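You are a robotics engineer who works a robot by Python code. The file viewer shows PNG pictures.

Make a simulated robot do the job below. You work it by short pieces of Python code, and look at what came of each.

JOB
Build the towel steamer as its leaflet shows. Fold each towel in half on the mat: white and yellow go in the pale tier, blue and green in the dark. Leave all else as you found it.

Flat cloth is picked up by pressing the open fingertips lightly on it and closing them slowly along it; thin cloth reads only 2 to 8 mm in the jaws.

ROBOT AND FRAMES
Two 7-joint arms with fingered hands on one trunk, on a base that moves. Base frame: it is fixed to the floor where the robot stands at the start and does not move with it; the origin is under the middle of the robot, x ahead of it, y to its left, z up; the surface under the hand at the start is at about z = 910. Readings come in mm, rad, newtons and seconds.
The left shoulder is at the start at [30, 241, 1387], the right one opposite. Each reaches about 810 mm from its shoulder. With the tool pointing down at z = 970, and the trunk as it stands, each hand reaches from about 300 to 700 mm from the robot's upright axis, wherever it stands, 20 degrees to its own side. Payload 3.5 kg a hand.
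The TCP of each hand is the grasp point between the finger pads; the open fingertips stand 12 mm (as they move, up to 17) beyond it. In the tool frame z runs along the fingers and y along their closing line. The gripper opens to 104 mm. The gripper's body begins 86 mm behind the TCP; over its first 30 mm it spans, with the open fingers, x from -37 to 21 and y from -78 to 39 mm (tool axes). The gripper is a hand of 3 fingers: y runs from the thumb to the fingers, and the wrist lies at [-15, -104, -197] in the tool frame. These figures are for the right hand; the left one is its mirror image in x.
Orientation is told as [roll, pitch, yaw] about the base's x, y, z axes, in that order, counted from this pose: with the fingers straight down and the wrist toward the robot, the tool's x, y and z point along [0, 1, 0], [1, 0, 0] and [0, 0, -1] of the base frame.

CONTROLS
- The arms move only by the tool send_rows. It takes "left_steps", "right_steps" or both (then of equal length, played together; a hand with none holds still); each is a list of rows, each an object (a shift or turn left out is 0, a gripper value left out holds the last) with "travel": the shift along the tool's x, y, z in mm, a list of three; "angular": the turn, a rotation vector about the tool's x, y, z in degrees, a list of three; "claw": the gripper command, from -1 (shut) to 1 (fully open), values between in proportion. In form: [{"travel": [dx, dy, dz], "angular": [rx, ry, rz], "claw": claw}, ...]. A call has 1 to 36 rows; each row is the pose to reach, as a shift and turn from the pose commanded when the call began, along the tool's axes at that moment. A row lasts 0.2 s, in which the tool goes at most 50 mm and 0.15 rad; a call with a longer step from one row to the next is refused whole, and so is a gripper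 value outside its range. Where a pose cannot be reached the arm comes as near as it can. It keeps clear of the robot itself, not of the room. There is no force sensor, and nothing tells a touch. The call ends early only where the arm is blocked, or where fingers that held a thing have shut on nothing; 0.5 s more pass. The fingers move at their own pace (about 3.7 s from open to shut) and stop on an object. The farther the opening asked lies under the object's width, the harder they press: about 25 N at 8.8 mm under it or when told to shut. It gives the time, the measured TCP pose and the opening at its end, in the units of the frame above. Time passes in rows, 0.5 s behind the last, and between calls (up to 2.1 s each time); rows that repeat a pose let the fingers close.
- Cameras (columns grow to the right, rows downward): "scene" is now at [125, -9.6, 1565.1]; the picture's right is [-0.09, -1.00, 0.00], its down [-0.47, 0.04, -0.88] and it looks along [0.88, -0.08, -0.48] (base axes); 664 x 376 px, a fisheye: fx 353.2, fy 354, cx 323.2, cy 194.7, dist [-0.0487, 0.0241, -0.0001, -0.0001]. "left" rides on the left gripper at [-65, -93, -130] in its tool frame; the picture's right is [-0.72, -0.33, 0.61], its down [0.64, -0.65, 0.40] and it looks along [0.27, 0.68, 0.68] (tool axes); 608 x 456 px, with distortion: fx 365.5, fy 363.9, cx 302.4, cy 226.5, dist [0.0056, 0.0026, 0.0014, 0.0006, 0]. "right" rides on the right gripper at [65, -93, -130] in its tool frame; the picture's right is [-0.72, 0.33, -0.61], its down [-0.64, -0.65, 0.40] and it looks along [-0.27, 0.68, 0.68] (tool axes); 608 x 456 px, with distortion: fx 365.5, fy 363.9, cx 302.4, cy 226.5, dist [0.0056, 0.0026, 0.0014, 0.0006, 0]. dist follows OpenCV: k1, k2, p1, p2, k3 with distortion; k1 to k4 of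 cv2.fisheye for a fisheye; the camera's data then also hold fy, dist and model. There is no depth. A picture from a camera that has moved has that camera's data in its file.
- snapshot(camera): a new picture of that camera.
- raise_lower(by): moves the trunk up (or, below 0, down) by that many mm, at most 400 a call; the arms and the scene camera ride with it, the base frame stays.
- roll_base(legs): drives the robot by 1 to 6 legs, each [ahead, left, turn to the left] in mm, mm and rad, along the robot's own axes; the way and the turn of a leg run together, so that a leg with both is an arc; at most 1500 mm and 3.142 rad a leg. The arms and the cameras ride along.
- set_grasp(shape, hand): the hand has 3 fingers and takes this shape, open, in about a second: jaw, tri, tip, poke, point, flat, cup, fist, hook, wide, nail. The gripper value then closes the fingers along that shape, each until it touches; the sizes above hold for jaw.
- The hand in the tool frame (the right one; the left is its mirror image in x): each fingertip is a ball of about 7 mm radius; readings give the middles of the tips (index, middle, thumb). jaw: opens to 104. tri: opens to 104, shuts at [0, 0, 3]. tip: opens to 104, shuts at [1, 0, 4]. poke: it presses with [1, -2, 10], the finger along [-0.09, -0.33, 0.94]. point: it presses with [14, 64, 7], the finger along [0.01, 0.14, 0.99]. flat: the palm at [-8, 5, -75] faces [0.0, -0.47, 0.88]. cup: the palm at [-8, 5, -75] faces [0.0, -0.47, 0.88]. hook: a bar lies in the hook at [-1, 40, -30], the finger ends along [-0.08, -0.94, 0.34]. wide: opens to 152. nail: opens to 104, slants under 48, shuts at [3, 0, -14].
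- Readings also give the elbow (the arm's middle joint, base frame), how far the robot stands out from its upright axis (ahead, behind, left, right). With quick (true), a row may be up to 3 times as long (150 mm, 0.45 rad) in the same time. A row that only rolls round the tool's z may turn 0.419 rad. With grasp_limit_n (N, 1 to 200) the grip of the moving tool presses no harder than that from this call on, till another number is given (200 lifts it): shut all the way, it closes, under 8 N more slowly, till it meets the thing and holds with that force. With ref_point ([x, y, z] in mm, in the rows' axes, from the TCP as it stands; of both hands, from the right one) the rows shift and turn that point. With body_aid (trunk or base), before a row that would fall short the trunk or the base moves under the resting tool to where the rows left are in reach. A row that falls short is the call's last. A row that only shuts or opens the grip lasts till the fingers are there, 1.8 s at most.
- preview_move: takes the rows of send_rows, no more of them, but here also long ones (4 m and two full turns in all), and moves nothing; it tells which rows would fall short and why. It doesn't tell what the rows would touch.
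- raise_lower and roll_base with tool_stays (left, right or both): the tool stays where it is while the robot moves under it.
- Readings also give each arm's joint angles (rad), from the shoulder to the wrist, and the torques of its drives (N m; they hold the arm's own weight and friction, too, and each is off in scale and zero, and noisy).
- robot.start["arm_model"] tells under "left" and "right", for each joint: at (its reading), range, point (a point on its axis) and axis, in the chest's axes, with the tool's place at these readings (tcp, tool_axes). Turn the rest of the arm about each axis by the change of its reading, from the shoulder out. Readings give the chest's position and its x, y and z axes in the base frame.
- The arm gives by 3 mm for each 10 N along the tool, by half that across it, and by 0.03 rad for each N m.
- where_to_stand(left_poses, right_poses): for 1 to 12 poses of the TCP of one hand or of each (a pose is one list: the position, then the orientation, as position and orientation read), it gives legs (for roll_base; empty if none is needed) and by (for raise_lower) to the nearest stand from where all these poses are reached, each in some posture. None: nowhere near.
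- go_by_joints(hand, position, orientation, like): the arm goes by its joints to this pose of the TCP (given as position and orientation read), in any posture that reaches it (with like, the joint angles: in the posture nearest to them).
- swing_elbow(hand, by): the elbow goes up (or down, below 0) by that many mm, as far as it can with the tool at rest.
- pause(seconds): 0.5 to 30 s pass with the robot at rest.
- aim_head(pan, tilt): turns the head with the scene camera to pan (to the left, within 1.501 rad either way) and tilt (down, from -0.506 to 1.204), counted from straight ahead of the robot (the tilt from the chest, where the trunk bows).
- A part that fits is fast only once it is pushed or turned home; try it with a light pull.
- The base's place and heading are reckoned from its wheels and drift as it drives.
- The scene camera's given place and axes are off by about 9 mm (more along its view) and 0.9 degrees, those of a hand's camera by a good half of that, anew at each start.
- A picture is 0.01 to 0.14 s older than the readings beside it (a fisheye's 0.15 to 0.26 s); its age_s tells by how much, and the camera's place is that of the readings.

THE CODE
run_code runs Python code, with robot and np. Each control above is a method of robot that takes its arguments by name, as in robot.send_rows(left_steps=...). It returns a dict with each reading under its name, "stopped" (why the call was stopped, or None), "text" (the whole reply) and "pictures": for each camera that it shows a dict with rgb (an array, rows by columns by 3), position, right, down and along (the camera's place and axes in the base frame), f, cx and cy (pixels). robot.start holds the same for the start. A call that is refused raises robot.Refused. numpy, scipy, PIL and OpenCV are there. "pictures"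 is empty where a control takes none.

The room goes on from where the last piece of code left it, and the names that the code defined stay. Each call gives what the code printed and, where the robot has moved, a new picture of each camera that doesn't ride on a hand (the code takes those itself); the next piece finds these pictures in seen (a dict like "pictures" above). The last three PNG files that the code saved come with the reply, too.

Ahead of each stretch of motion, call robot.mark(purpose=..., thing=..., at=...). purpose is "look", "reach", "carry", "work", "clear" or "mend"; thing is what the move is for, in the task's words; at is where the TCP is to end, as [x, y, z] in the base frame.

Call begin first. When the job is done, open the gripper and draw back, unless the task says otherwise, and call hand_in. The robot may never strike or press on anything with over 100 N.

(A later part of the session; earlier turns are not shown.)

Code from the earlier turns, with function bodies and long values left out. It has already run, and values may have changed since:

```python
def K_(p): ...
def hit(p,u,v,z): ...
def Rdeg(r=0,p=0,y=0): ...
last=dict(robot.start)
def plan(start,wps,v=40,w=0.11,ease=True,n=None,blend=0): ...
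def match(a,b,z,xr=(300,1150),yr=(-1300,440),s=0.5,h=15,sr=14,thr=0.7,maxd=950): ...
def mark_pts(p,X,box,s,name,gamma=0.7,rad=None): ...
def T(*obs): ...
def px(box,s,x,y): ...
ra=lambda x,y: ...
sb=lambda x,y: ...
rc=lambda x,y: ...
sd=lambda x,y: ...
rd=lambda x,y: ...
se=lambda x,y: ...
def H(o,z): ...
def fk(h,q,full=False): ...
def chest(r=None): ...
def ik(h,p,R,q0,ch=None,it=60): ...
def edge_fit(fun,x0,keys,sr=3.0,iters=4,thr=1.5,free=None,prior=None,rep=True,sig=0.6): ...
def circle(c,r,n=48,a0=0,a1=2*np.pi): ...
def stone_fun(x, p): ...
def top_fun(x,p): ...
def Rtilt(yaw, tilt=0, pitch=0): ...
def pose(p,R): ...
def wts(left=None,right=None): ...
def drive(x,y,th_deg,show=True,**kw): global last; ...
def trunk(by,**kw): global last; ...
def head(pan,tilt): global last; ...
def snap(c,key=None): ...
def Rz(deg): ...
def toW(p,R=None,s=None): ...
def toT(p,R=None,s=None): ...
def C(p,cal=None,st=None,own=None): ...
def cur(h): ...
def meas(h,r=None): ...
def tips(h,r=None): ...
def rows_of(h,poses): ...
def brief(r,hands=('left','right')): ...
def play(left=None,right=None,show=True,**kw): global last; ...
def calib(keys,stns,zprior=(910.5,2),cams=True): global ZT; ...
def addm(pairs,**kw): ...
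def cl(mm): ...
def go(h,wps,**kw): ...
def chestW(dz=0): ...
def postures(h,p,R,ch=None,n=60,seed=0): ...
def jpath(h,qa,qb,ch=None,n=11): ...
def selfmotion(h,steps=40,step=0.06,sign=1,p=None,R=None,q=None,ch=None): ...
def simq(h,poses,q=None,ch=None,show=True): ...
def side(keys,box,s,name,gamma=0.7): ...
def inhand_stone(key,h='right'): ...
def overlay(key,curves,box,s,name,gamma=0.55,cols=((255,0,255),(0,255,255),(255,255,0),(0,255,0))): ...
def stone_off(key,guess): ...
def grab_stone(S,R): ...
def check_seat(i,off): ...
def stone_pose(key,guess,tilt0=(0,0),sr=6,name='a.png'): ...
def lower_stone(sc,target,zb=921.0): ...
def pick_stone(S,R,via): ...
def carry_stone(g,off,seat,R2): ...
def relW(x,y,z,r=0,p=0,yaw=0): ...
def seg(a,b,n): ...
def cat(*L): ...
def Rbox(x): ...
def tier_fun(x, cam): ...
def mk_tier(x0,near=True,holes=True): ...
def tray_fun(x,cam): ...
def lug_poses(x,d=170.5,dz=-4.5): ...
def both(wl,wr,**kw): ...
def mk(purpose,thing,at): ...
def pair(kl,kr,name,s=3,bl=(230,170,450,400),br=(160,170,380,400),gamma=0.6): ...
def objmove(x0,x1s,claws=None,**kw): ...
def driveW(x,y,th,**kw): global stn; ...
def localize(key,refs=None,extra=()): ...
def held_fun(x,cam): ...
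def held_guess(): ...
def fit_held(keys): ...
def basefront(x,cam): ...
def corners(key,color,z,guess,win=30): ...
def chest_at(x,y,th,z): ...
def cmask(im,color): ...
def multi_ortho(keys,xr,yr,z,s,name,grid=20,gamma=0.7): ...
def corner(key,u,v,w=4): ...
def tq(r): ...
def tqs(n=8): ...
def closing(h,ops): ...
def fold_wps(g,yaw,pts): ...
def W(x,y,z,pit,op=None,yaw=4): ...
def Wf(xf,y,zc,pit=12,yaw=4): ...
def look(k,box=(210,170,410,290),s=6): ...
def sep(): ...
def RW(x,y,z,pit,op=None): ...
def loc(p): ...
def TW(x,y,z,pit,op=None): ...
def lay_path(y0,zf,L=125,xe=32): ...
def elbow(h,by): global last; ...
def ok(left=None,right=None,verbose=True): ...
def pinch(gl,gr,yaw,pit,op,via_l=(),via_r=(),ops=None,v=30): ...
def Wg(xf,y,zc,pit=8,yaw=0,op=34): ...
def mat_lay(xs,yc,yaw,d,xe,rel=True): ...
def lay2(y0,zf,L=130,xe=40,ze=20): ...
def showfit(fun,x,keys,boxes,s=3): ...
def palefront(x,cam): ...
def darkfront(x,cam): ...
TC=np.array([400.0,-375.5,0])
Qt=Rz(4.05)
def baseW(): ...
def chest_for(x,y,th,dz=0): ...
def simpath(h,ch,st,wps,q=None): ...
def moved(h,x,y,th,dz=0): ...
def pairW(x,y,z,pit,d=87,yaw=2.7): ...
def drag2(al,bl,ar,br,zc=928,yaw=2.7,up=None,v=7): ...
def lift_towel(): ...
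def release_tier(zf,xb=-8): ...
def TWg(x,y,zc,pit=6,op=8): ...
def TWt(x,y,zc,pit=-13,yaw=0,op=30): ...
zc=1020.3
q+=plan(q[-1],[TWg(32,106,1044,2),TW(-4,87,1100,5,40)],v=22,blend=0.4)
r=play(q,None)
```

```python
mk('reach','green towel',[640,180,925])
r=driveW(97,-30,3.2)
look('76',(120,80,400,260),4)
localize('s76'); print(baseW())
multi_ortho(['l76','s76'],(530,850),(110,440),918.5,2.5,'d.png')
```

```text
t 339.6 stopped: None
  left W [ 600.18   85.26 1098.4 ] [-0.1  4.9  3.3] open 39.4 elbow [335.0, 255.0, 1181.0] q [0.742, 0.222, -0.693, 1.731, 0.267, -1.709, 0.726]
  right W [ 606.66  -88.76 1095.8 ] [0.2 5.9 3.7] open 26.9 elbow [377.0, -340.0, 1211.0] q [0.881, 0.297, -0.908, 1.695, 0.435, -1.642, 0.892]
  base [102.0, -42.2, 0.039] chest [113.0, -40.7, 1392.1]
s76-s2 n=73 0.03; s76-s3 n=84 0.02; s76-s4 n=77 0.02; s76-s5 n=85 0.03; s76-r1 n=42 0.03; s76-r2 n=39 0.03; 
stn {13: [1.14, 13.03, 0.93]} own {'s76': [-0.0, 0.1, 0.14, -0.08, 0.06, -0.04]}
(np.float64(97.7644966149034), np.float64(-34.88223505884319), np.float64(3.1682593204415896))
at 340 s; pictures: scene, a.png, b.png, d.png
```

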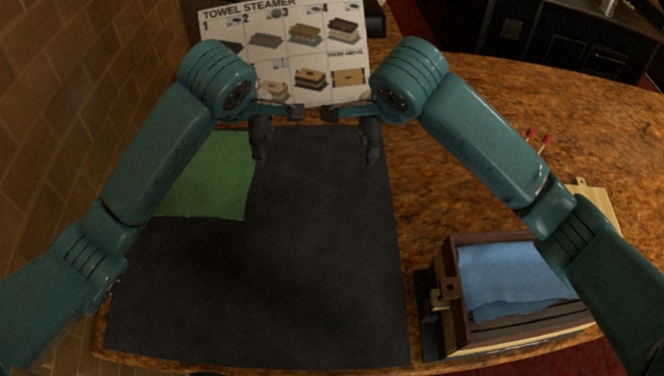

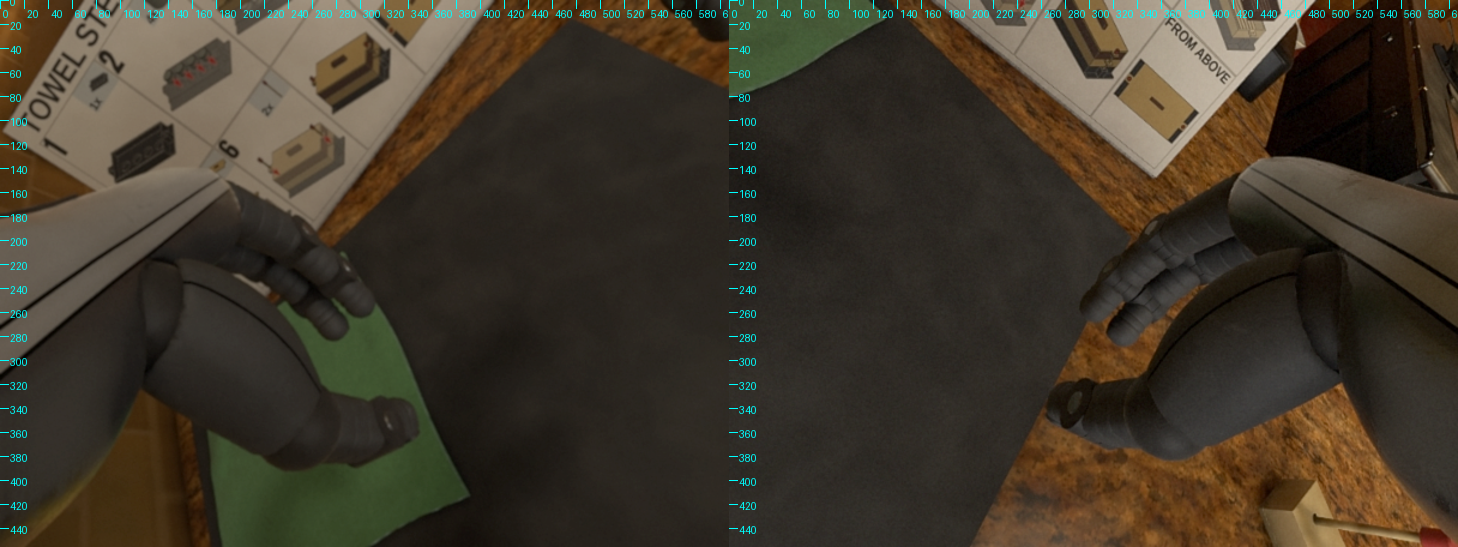

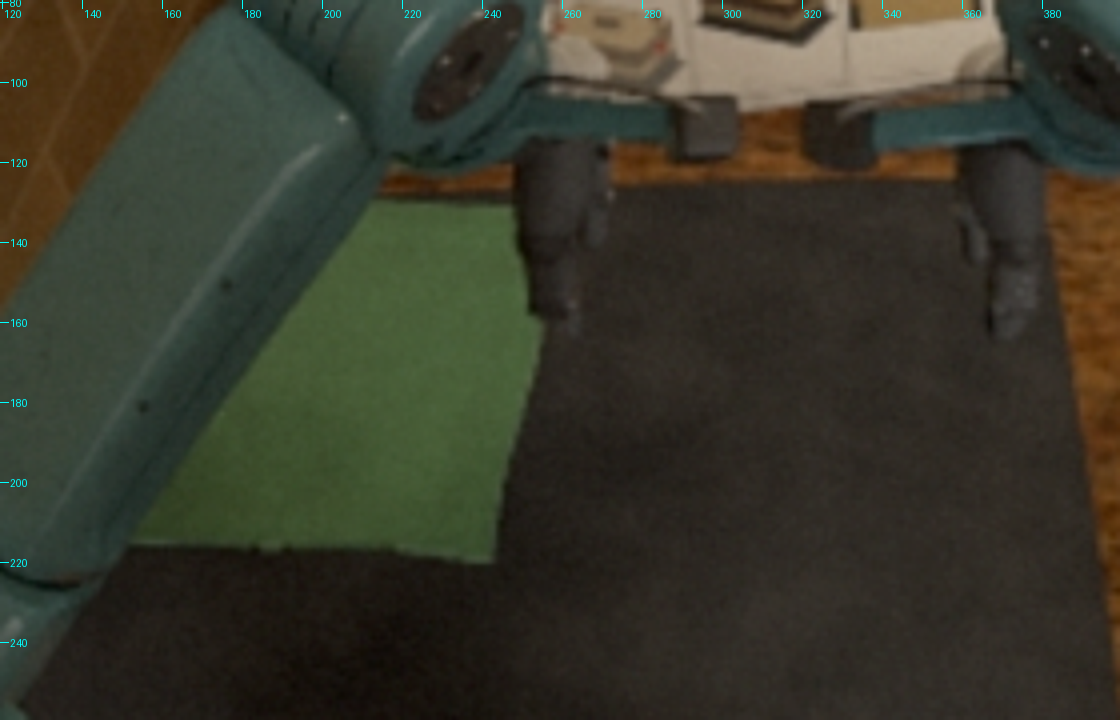

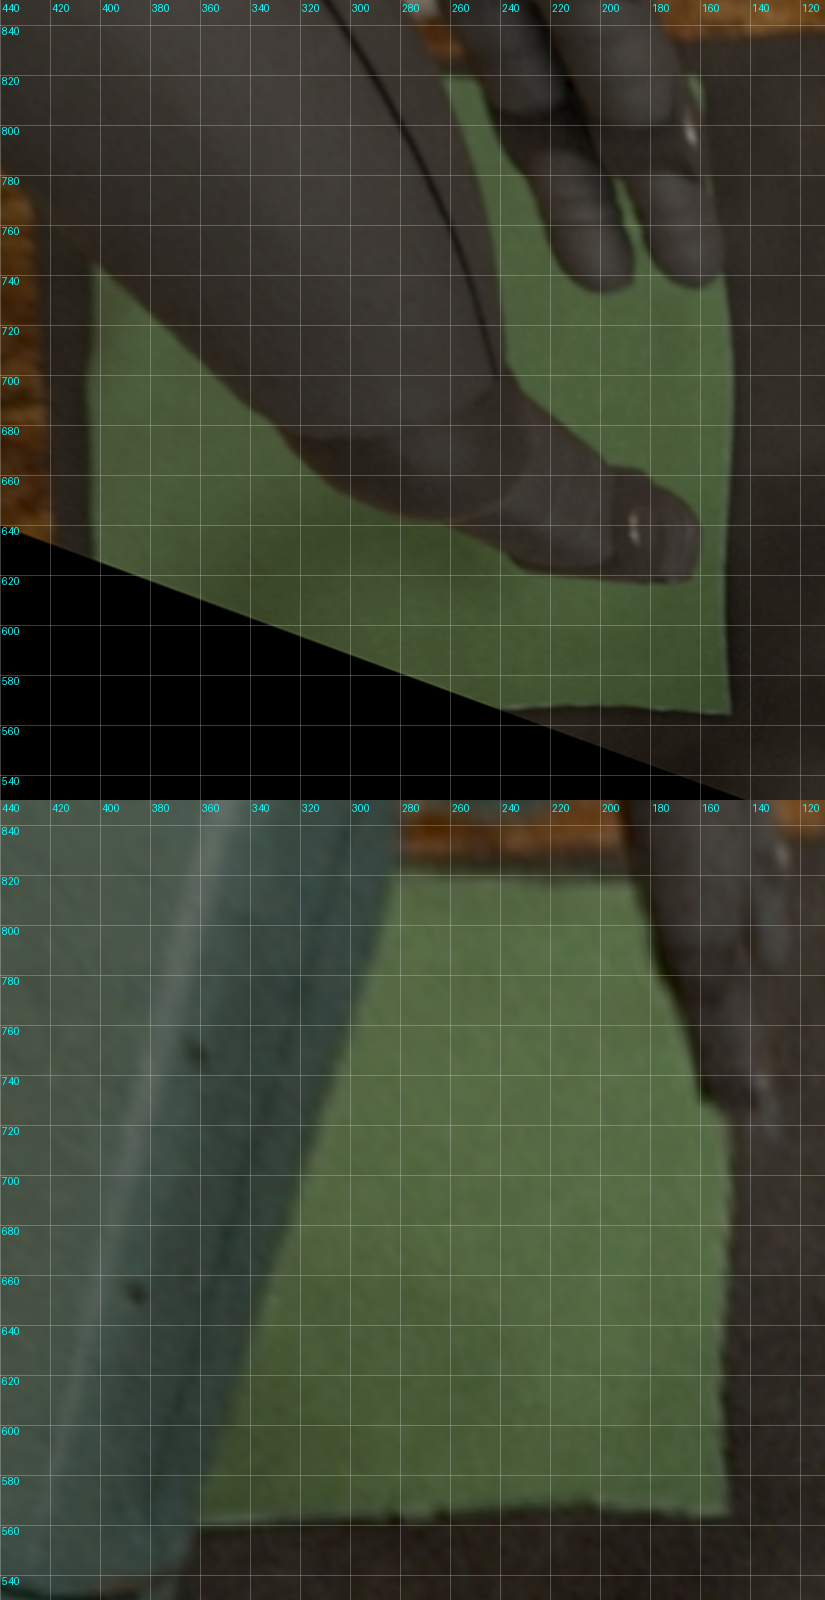

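```python
zc=923.8
ql=go('left',[Wg(672,170,975,8,3),Wg(675,178,940,8,3),Wg(675,178,931,8,3)],v=30,blend=0.4)
ql+=[Wg(675,178,z,8,3) for z in (926,zc,zc)]
ql+=plan(ql[-1],[Wg(662,88,zc,8,3)],v=15)
qr=go('right',[W(655,-240,1030,2,44,3)],v=20)
ok(ql,qr)
mk('carry','green towel',Wg(640,-67,zc,8,3)[0])
r=play(ql,qr); tq(r)
look('77',(120,80,400,260),4)
multi_ortho(['r77','s77'],(500,850),(0,400),918.5,2,'d.png')
```

```text
left elbow wall gap 77 min z 1165
right elbow min z 1206 end [ 330. -421. 1208.]
t 344.1 stopped: None
  left W [638.84  87.85 932.3 ] [0.1 7.8 3.1] open 35.2 elbow [323.0, 217.0, 1163.0] q [0.668, 0.096, -0.714, 1.122, 0.169, -1.168, 0.641]
  right W [ 655.08 -239.93 1030.2 ] [0.2 2.2 3.2] open 41.6 elbow [327.0, -430.0, 1206.0] q [0.721, 0.606, -0.778, 1.583, 0.52, -1.234, 0.66]
  tq [12.13, -3.48, 2.08, 4.39, 0.48, 0.44, 0.03] [10.83, 2.43, 4.14, 3.97, -0.32, 0.39, 0.02]
at 344 s; pictures: scene, a.png, b.png, d.png
```

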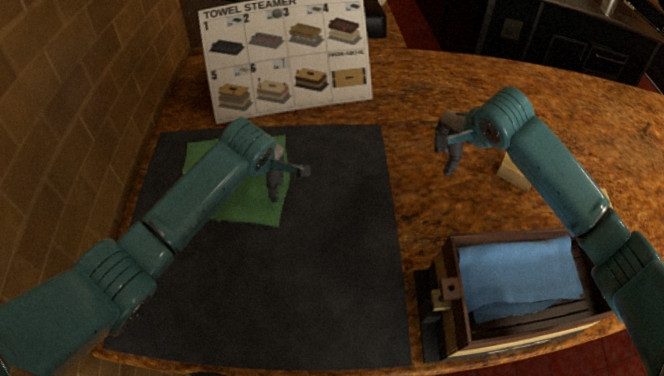

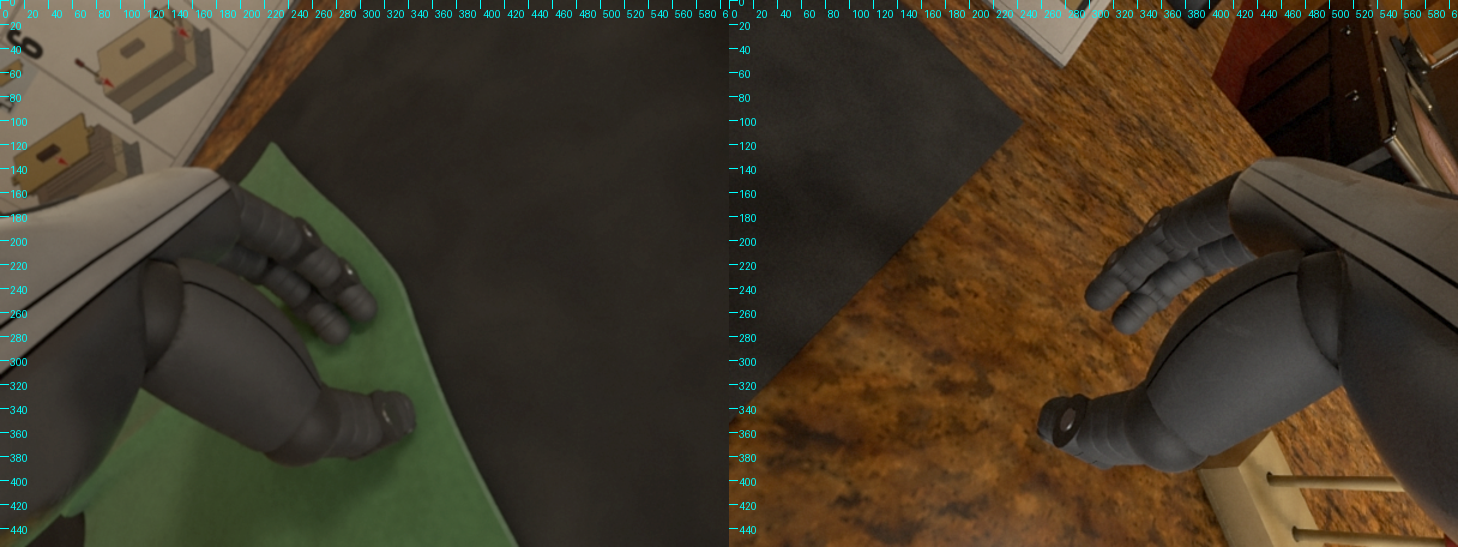

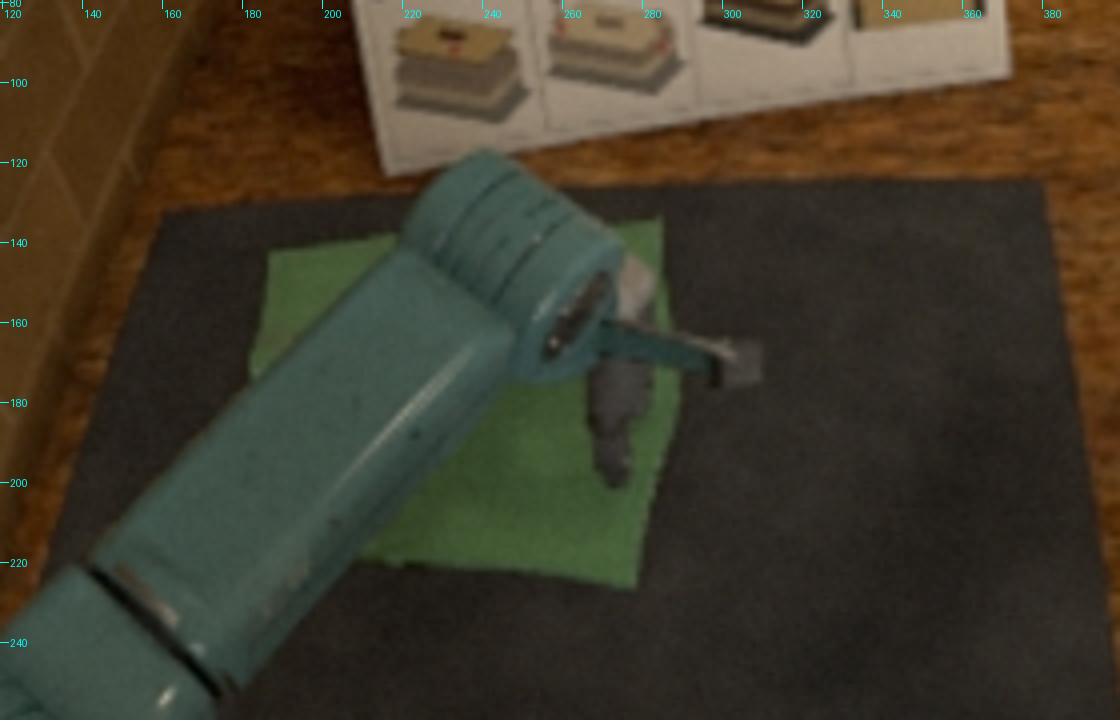

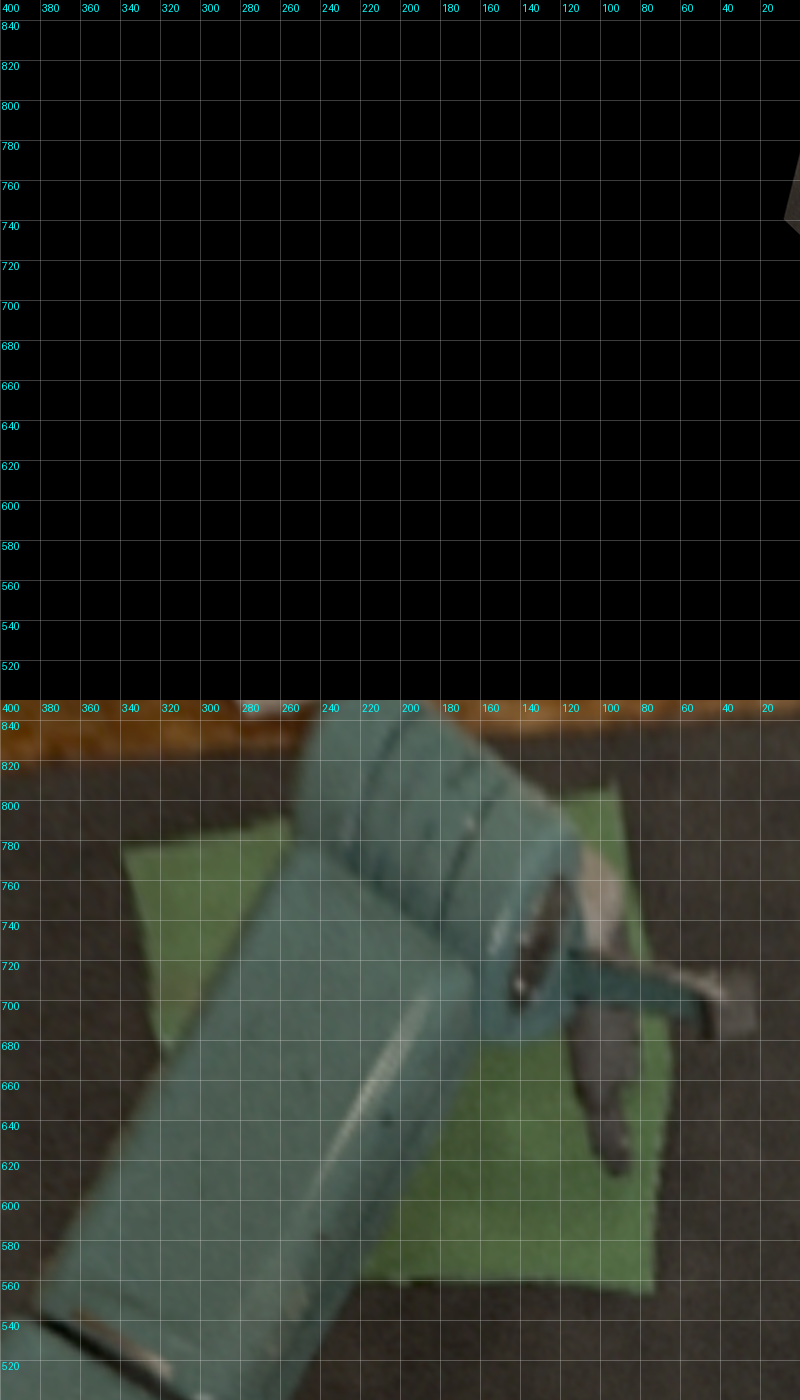

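```python
ql=go('left',[Wg(652,-66,zc,8,3)],v=17); ql+=[ql[-1]]
ql+=plan(ql[-1],[Wg(652,-64,945,8,3),W(610,118,1030,2,44,3)],v=30,blend=0.6)
n=len(ql); qr2=go('right',[W(622,-80,1030,2,44,3)],v=25)
qr=[cur('right')]*(n-len(qr2)+2)+qr2
ok(ql,qr)
r=play(ql,qr); tq(r)
look('78',(200,100,420,260),5)
multi_ortho(['l78','r78','s78'],(510,830),(-130,220),918.5,2,'d.png')
```

```text
left elbow wall gap 85 min z 1153
right elbow min z 1183 end [ 355. -317. 1183.]
t 349.4 stopped: None
  left W [ 609.54  117.98 1030.2 ] [-0.2  2.3  2.9] open 42.2 elbow [357.0, 341.0, 1257.0] q [1.058, 0.548, -1.363, 1.66, 0.555, -1.257, 1.18]
  right W [ 622.07  -80.04 1030.6 ] [0.1 2.1 3.2] open 41.6 elbow [357.0, -331.0, 1185.0] q [0.777, 0.269, -0.946, 1.567, 0.278, -1.433, 0.904]
  tq [14.32, -0.08, 6.33, 1.26, -0.54, 0.25, -0.02] [10.67, -2.0, 3.24, 4.88, -0.54, 0.24, 0.03]
at 349 s; pictures: scene, a.png, b.png, d.png
```

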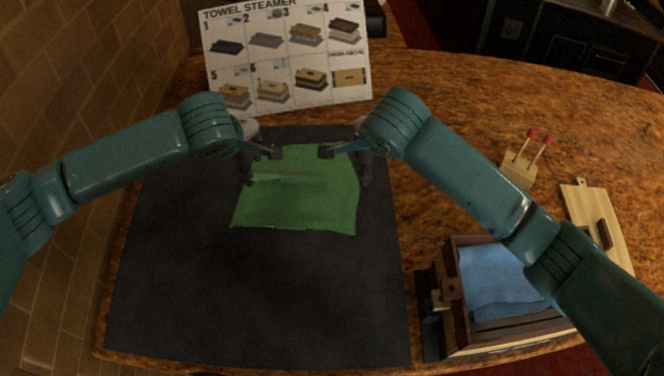

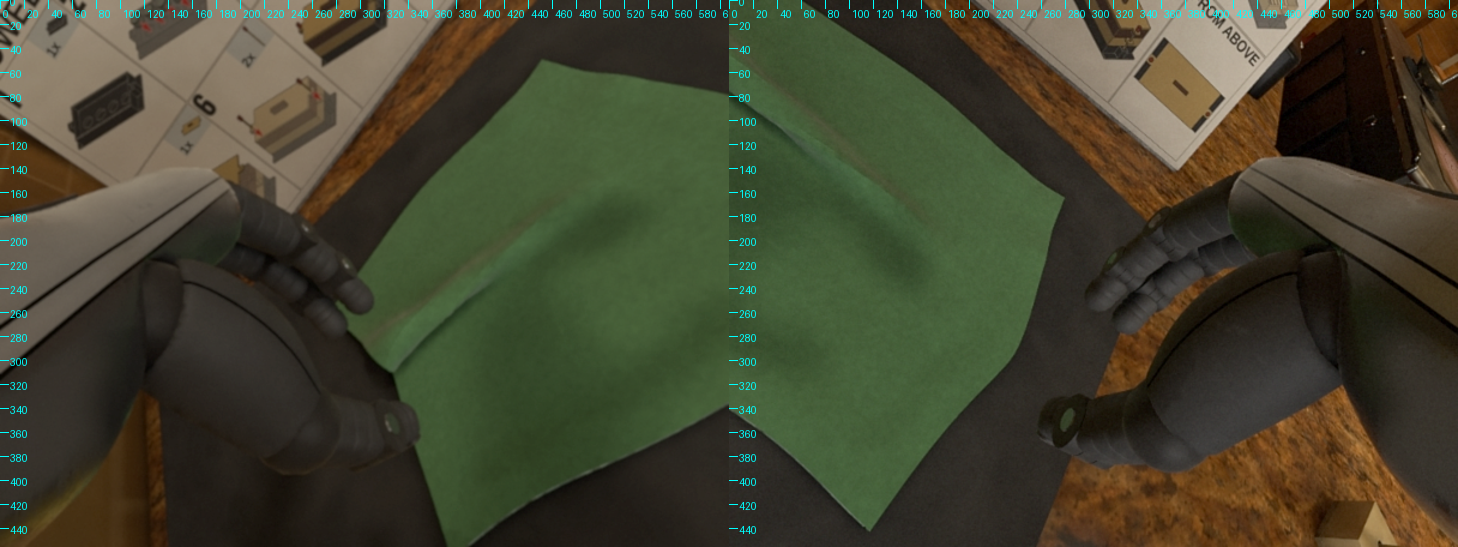

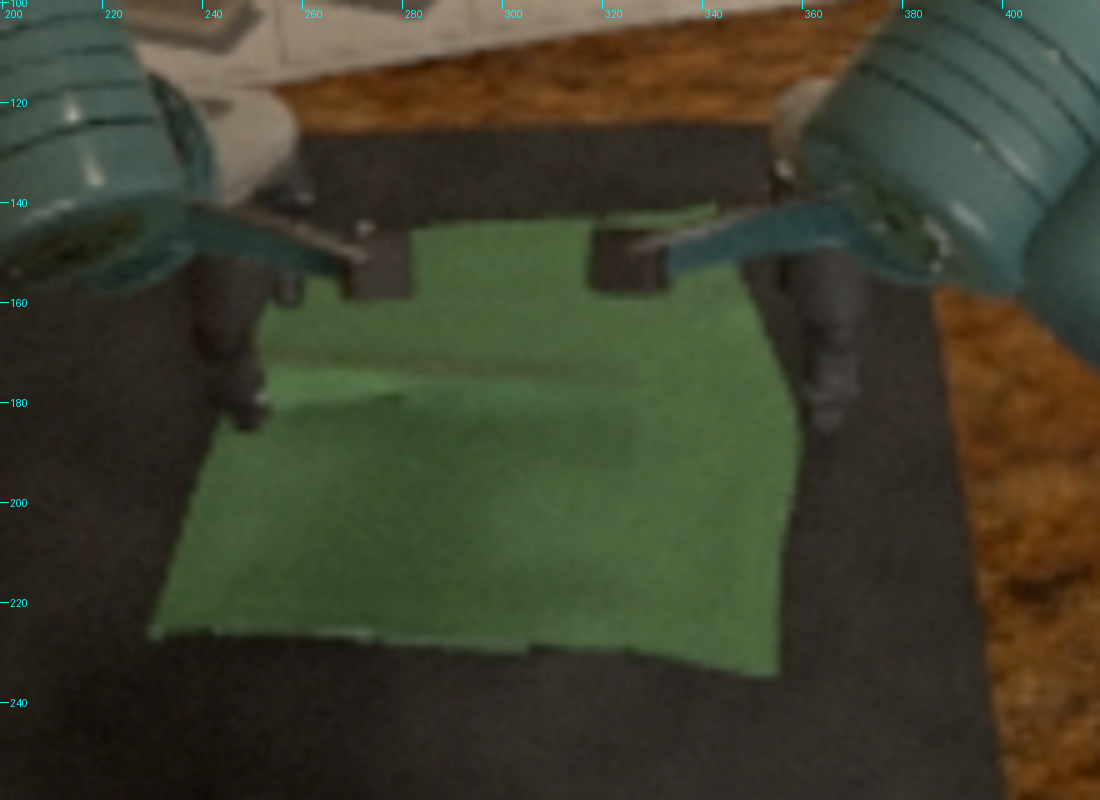

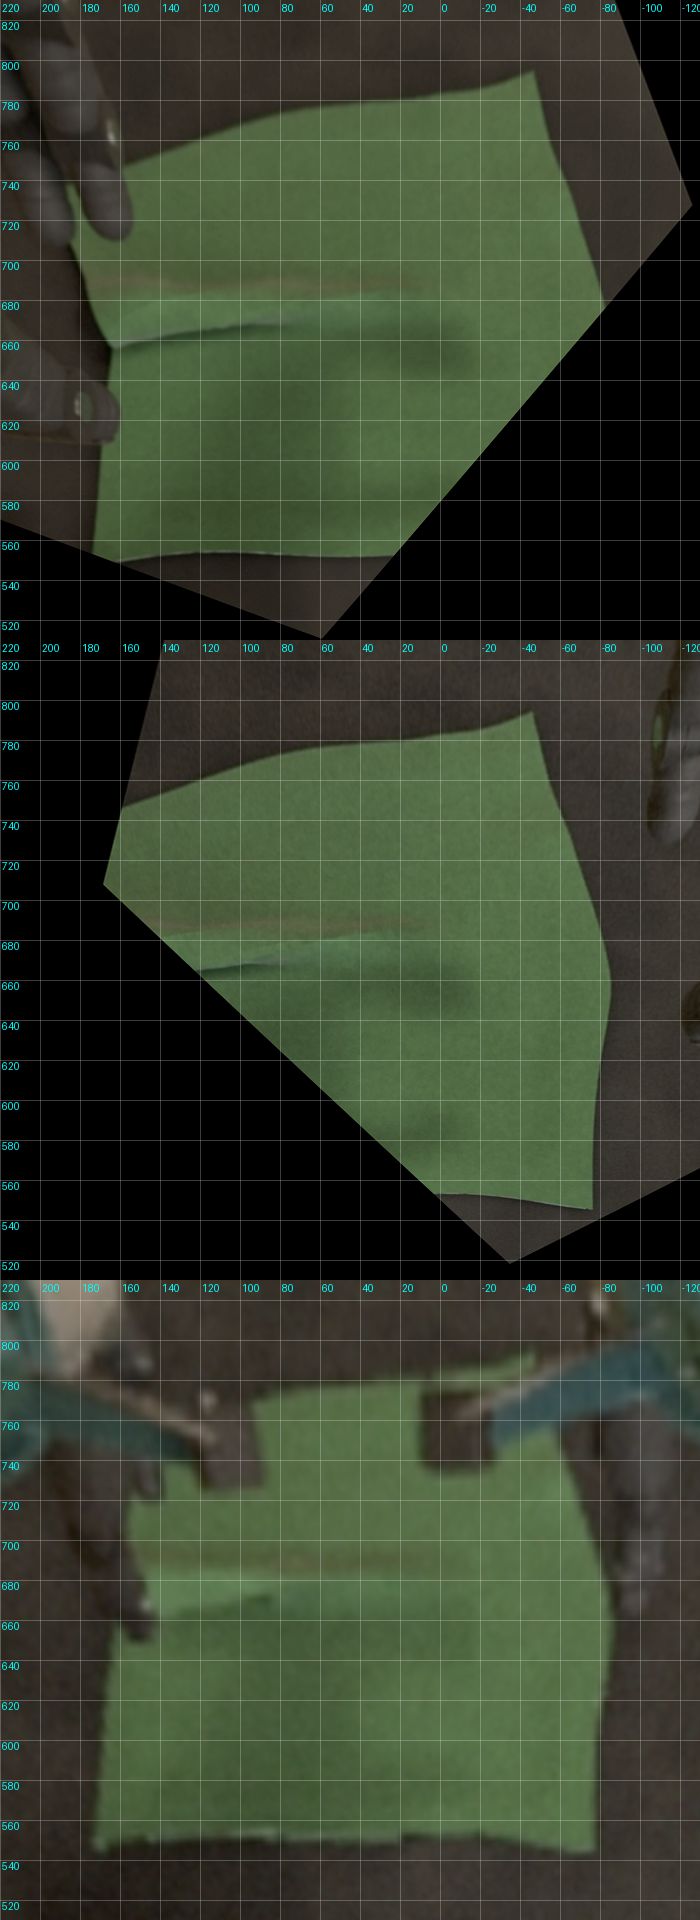

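```python
mk('mend','green towel',Wg(535,122,zc,8,6)[0])
elbow('left',-90)
ql=go('left',[Wg(592,140,945,8,6),Wg(590,140,931,8,6)],v=28,blend=0.4)
ql+=[Wg(590,140,z,8,6) for z in (926,zc,zc)]
ql+=plan(ql[-1],[Wg(535,122,zc,8,6)],v=11); ql+=[ql[-1]]
ql+=plan(ql[-1],[Wg(536,122,945,8,6),W(575,122,1015,2,44,8)],v=28,blend=0.6)
ok(ql,None)
r=play(ql,None); tq(r)
look('79',(200,100,420,280),5)
multi_ortho(['l79','r79','s79'],(470,830),(-130,220),918.5,2,'d.png')
```

```text
t 350.5 stopped: None
  left W [ 609.35  117.57 1030.1 ] [-0.3  2.4  2.9] open 42.2 elbow [313.0, 295.0, 1174.0] q [0.679, 0.367, -0.805, 1.66, 0.291, -1.428, 0.792]
[580.0, 240.0, 400.0, 370.0]
left elbow wall gap 39 min z 1135
t 355.7 stopped: None
  left W [ 575.46  122.62 1015.3 ] [0.4 1.5 7.9] open 43.2 elbow [284.0, 297.0, 1153.0] q [0.555, 0.375, -0.785, 1.787, 0.159, -1.497, 0.885]
  tq [12.19, -0.13, 4.22, 3.67, -0.47, 0.47, -0.05] [11.28, -1.64, 3.32, 4.57, -0.44, 0.29, 0.01]
at 356 s; pictures: scene, a.png, b.png
```

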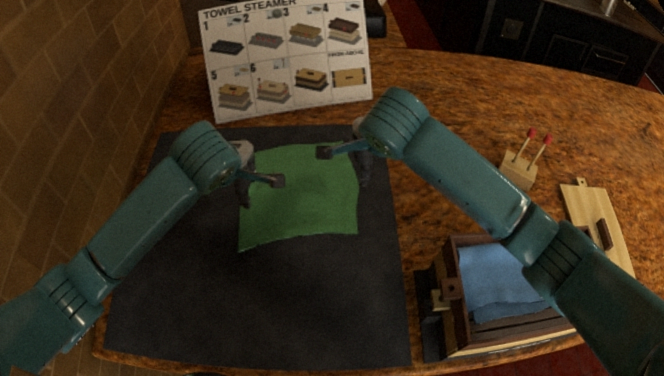

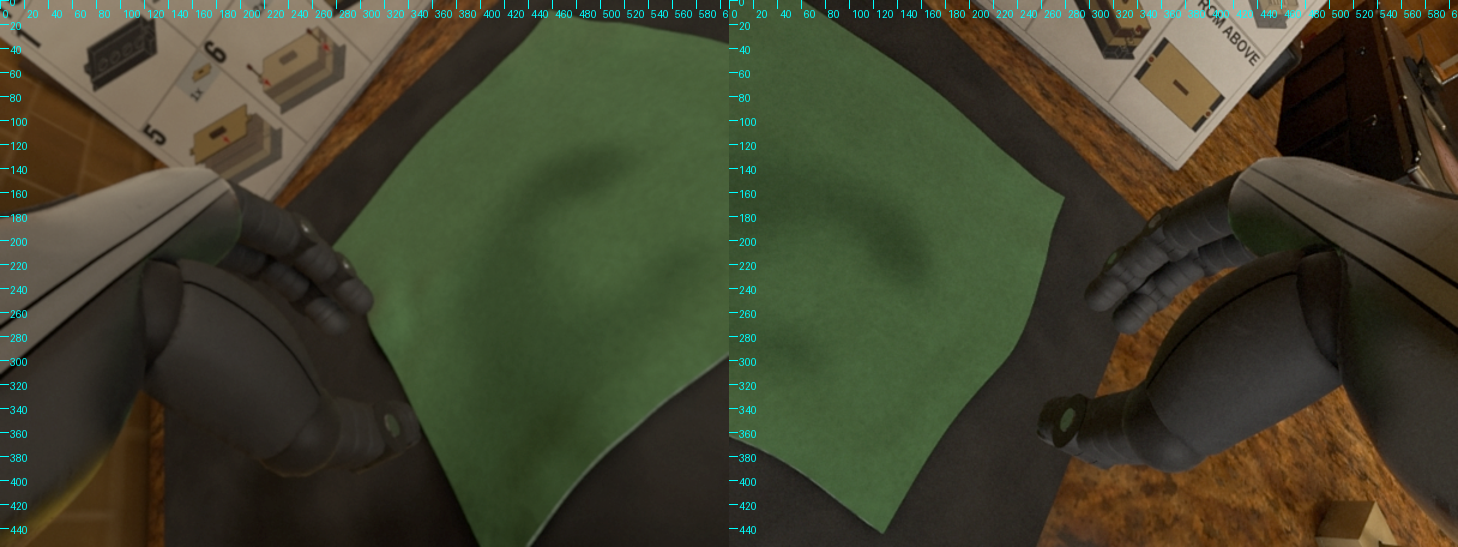

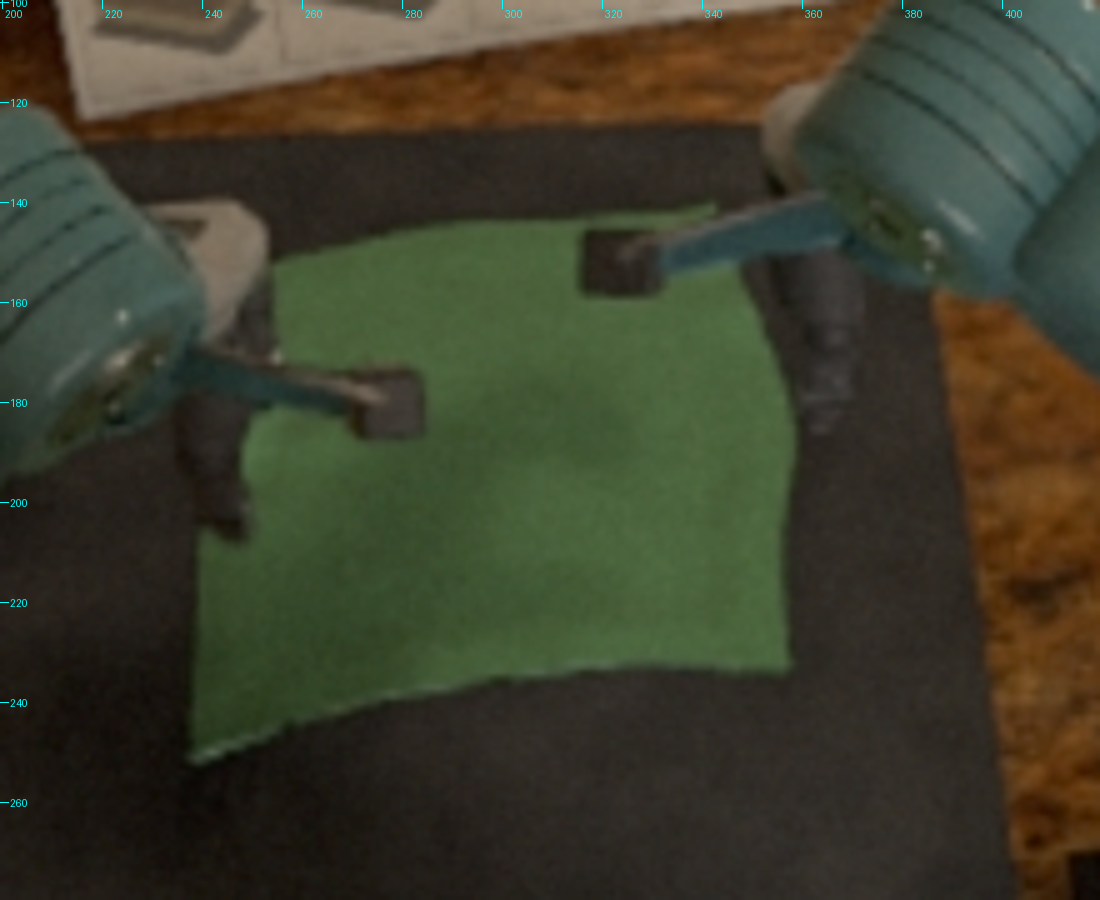

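```python
multi_ortho(['l79','r79','s79'],(470,830),(-130,220),918.5,2,'e.png')
```

```text
at 356 s; pictures: none, as the robot has not moved
```

```python
multi_ortho(['l79','r79'],(470,830),(-130,220),918.5,2.5,'d.png')
multi_ortho(['s79'],(470,830),(-130,220),918.5,2.5,'e.png')
```

```text
at 356 s; pictures: d.png, e.png
```

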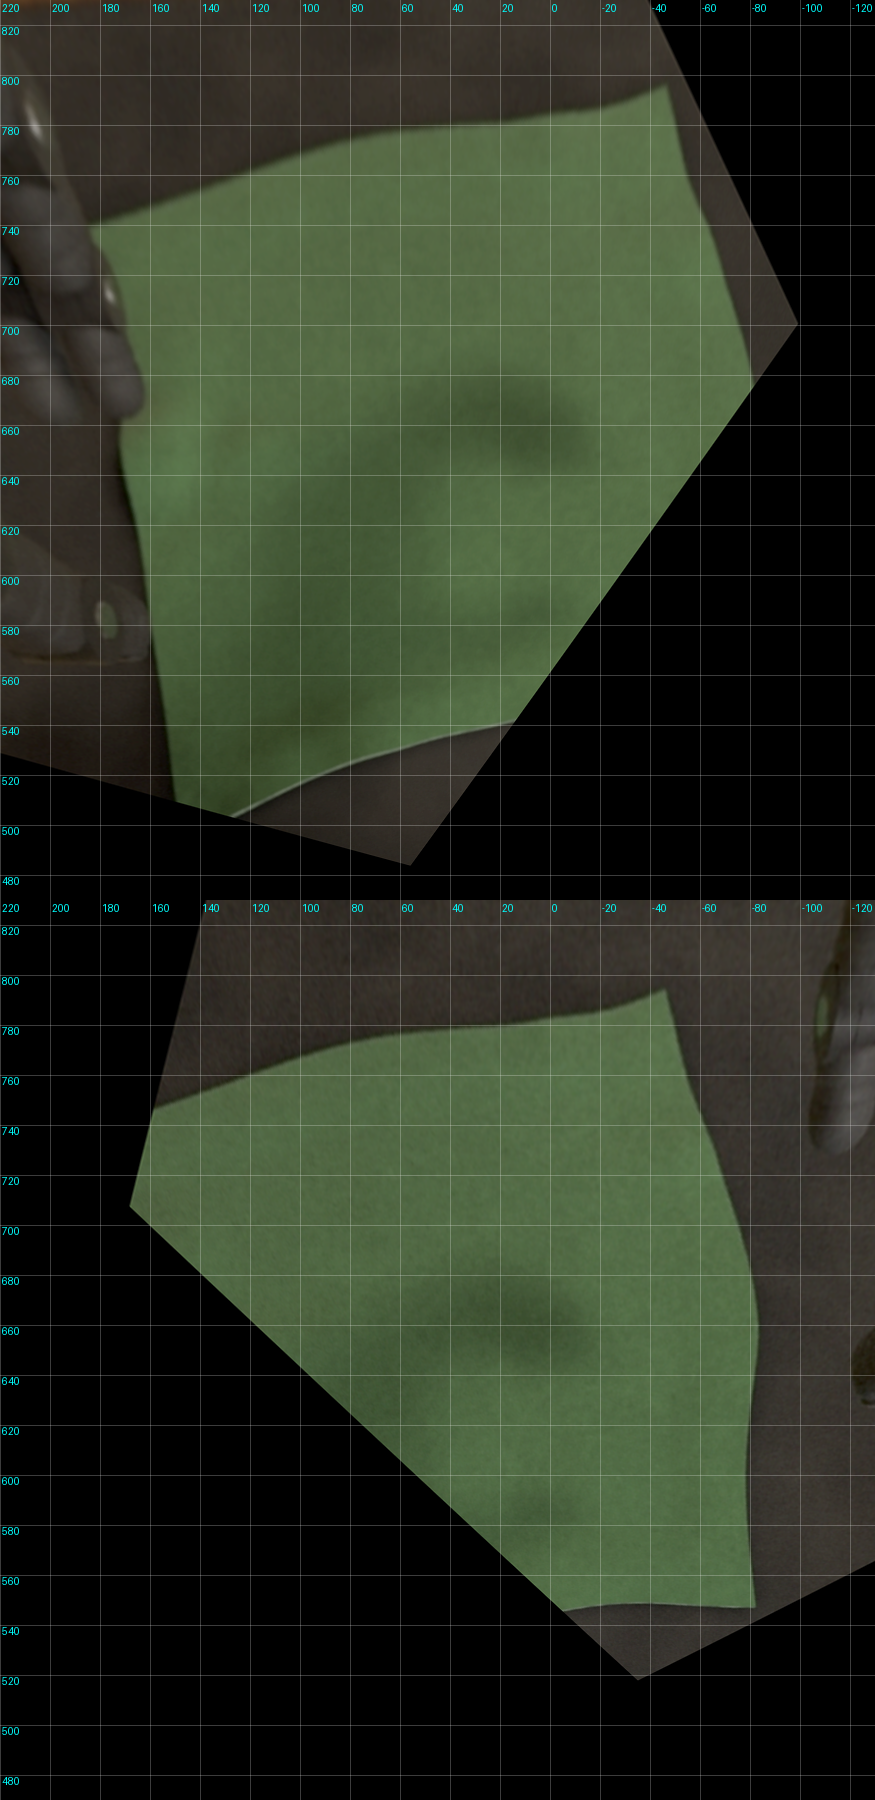

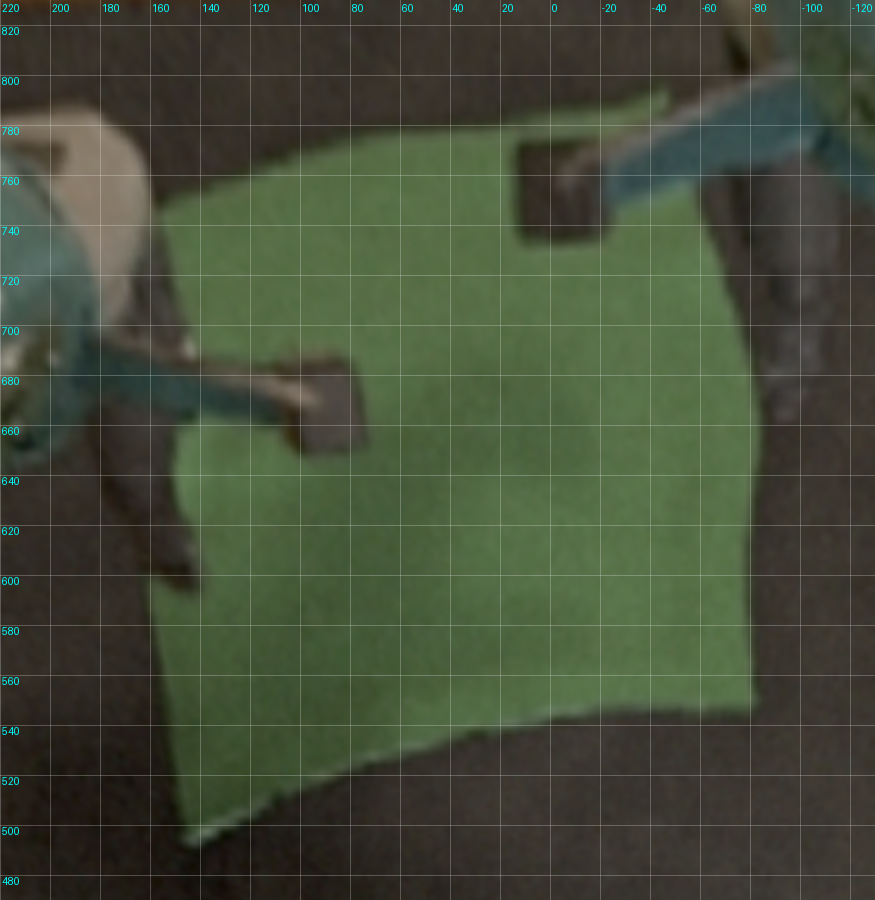

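```python
gl=[633,128.5,927.0]; gr=[669,-44,927.0]
mk('reach','green towel',gr)
r=pinch(gl,gr,11.7,0.4,44,v=26)
look('80',(200,100,420,280),5)
multi_ortho(['l80','r80'],(470,830),(-130,220),918.5,2.5,'d.png')
multi_ortho(['s80'],(470,830),(-130,220),918.5,2.5,'e.png')
```

```text
left elbow wall gap 58 min z 1152
right elbow min z 1185 end [ 364. -257. 1188.]
t 359.8 stopped: None
  left W [634.17 128.58 929.3 ] [ 0.2  0.  11.9] open 12.2 elbow [302.0, 258.0, 1153.0] q [0.606, 0.244, -0.822, 1.288, 0.061, -1.141, 0.935]
  right W [669.08 -43.37 929.5 ] [-0.   0.1 11.8] open 14.7 elbow [363.0, -268.0, 1187.0] q [0.803, 0.063, -1.009, 0.956, 0.257, -0.913, 0.733]
  tq [11.03, 0.84, 2.87, 2.23, -0.1, -0.07, -0.14] [10.28, -1.69, 1.53, 3.05, -0.3, -0.07, -0.09]
[[-6.5, 11.2, 2.9], [10.9, 9.6, 2.9], [-1.0, -7.7, 1.2]] [[6.8, 11.0, 2.7], [-11.2, 13.2, 3.3], [2.0, -8.3, -0.4]]
at 360 s; pictures: scene, b.png, d.png, e.png
```

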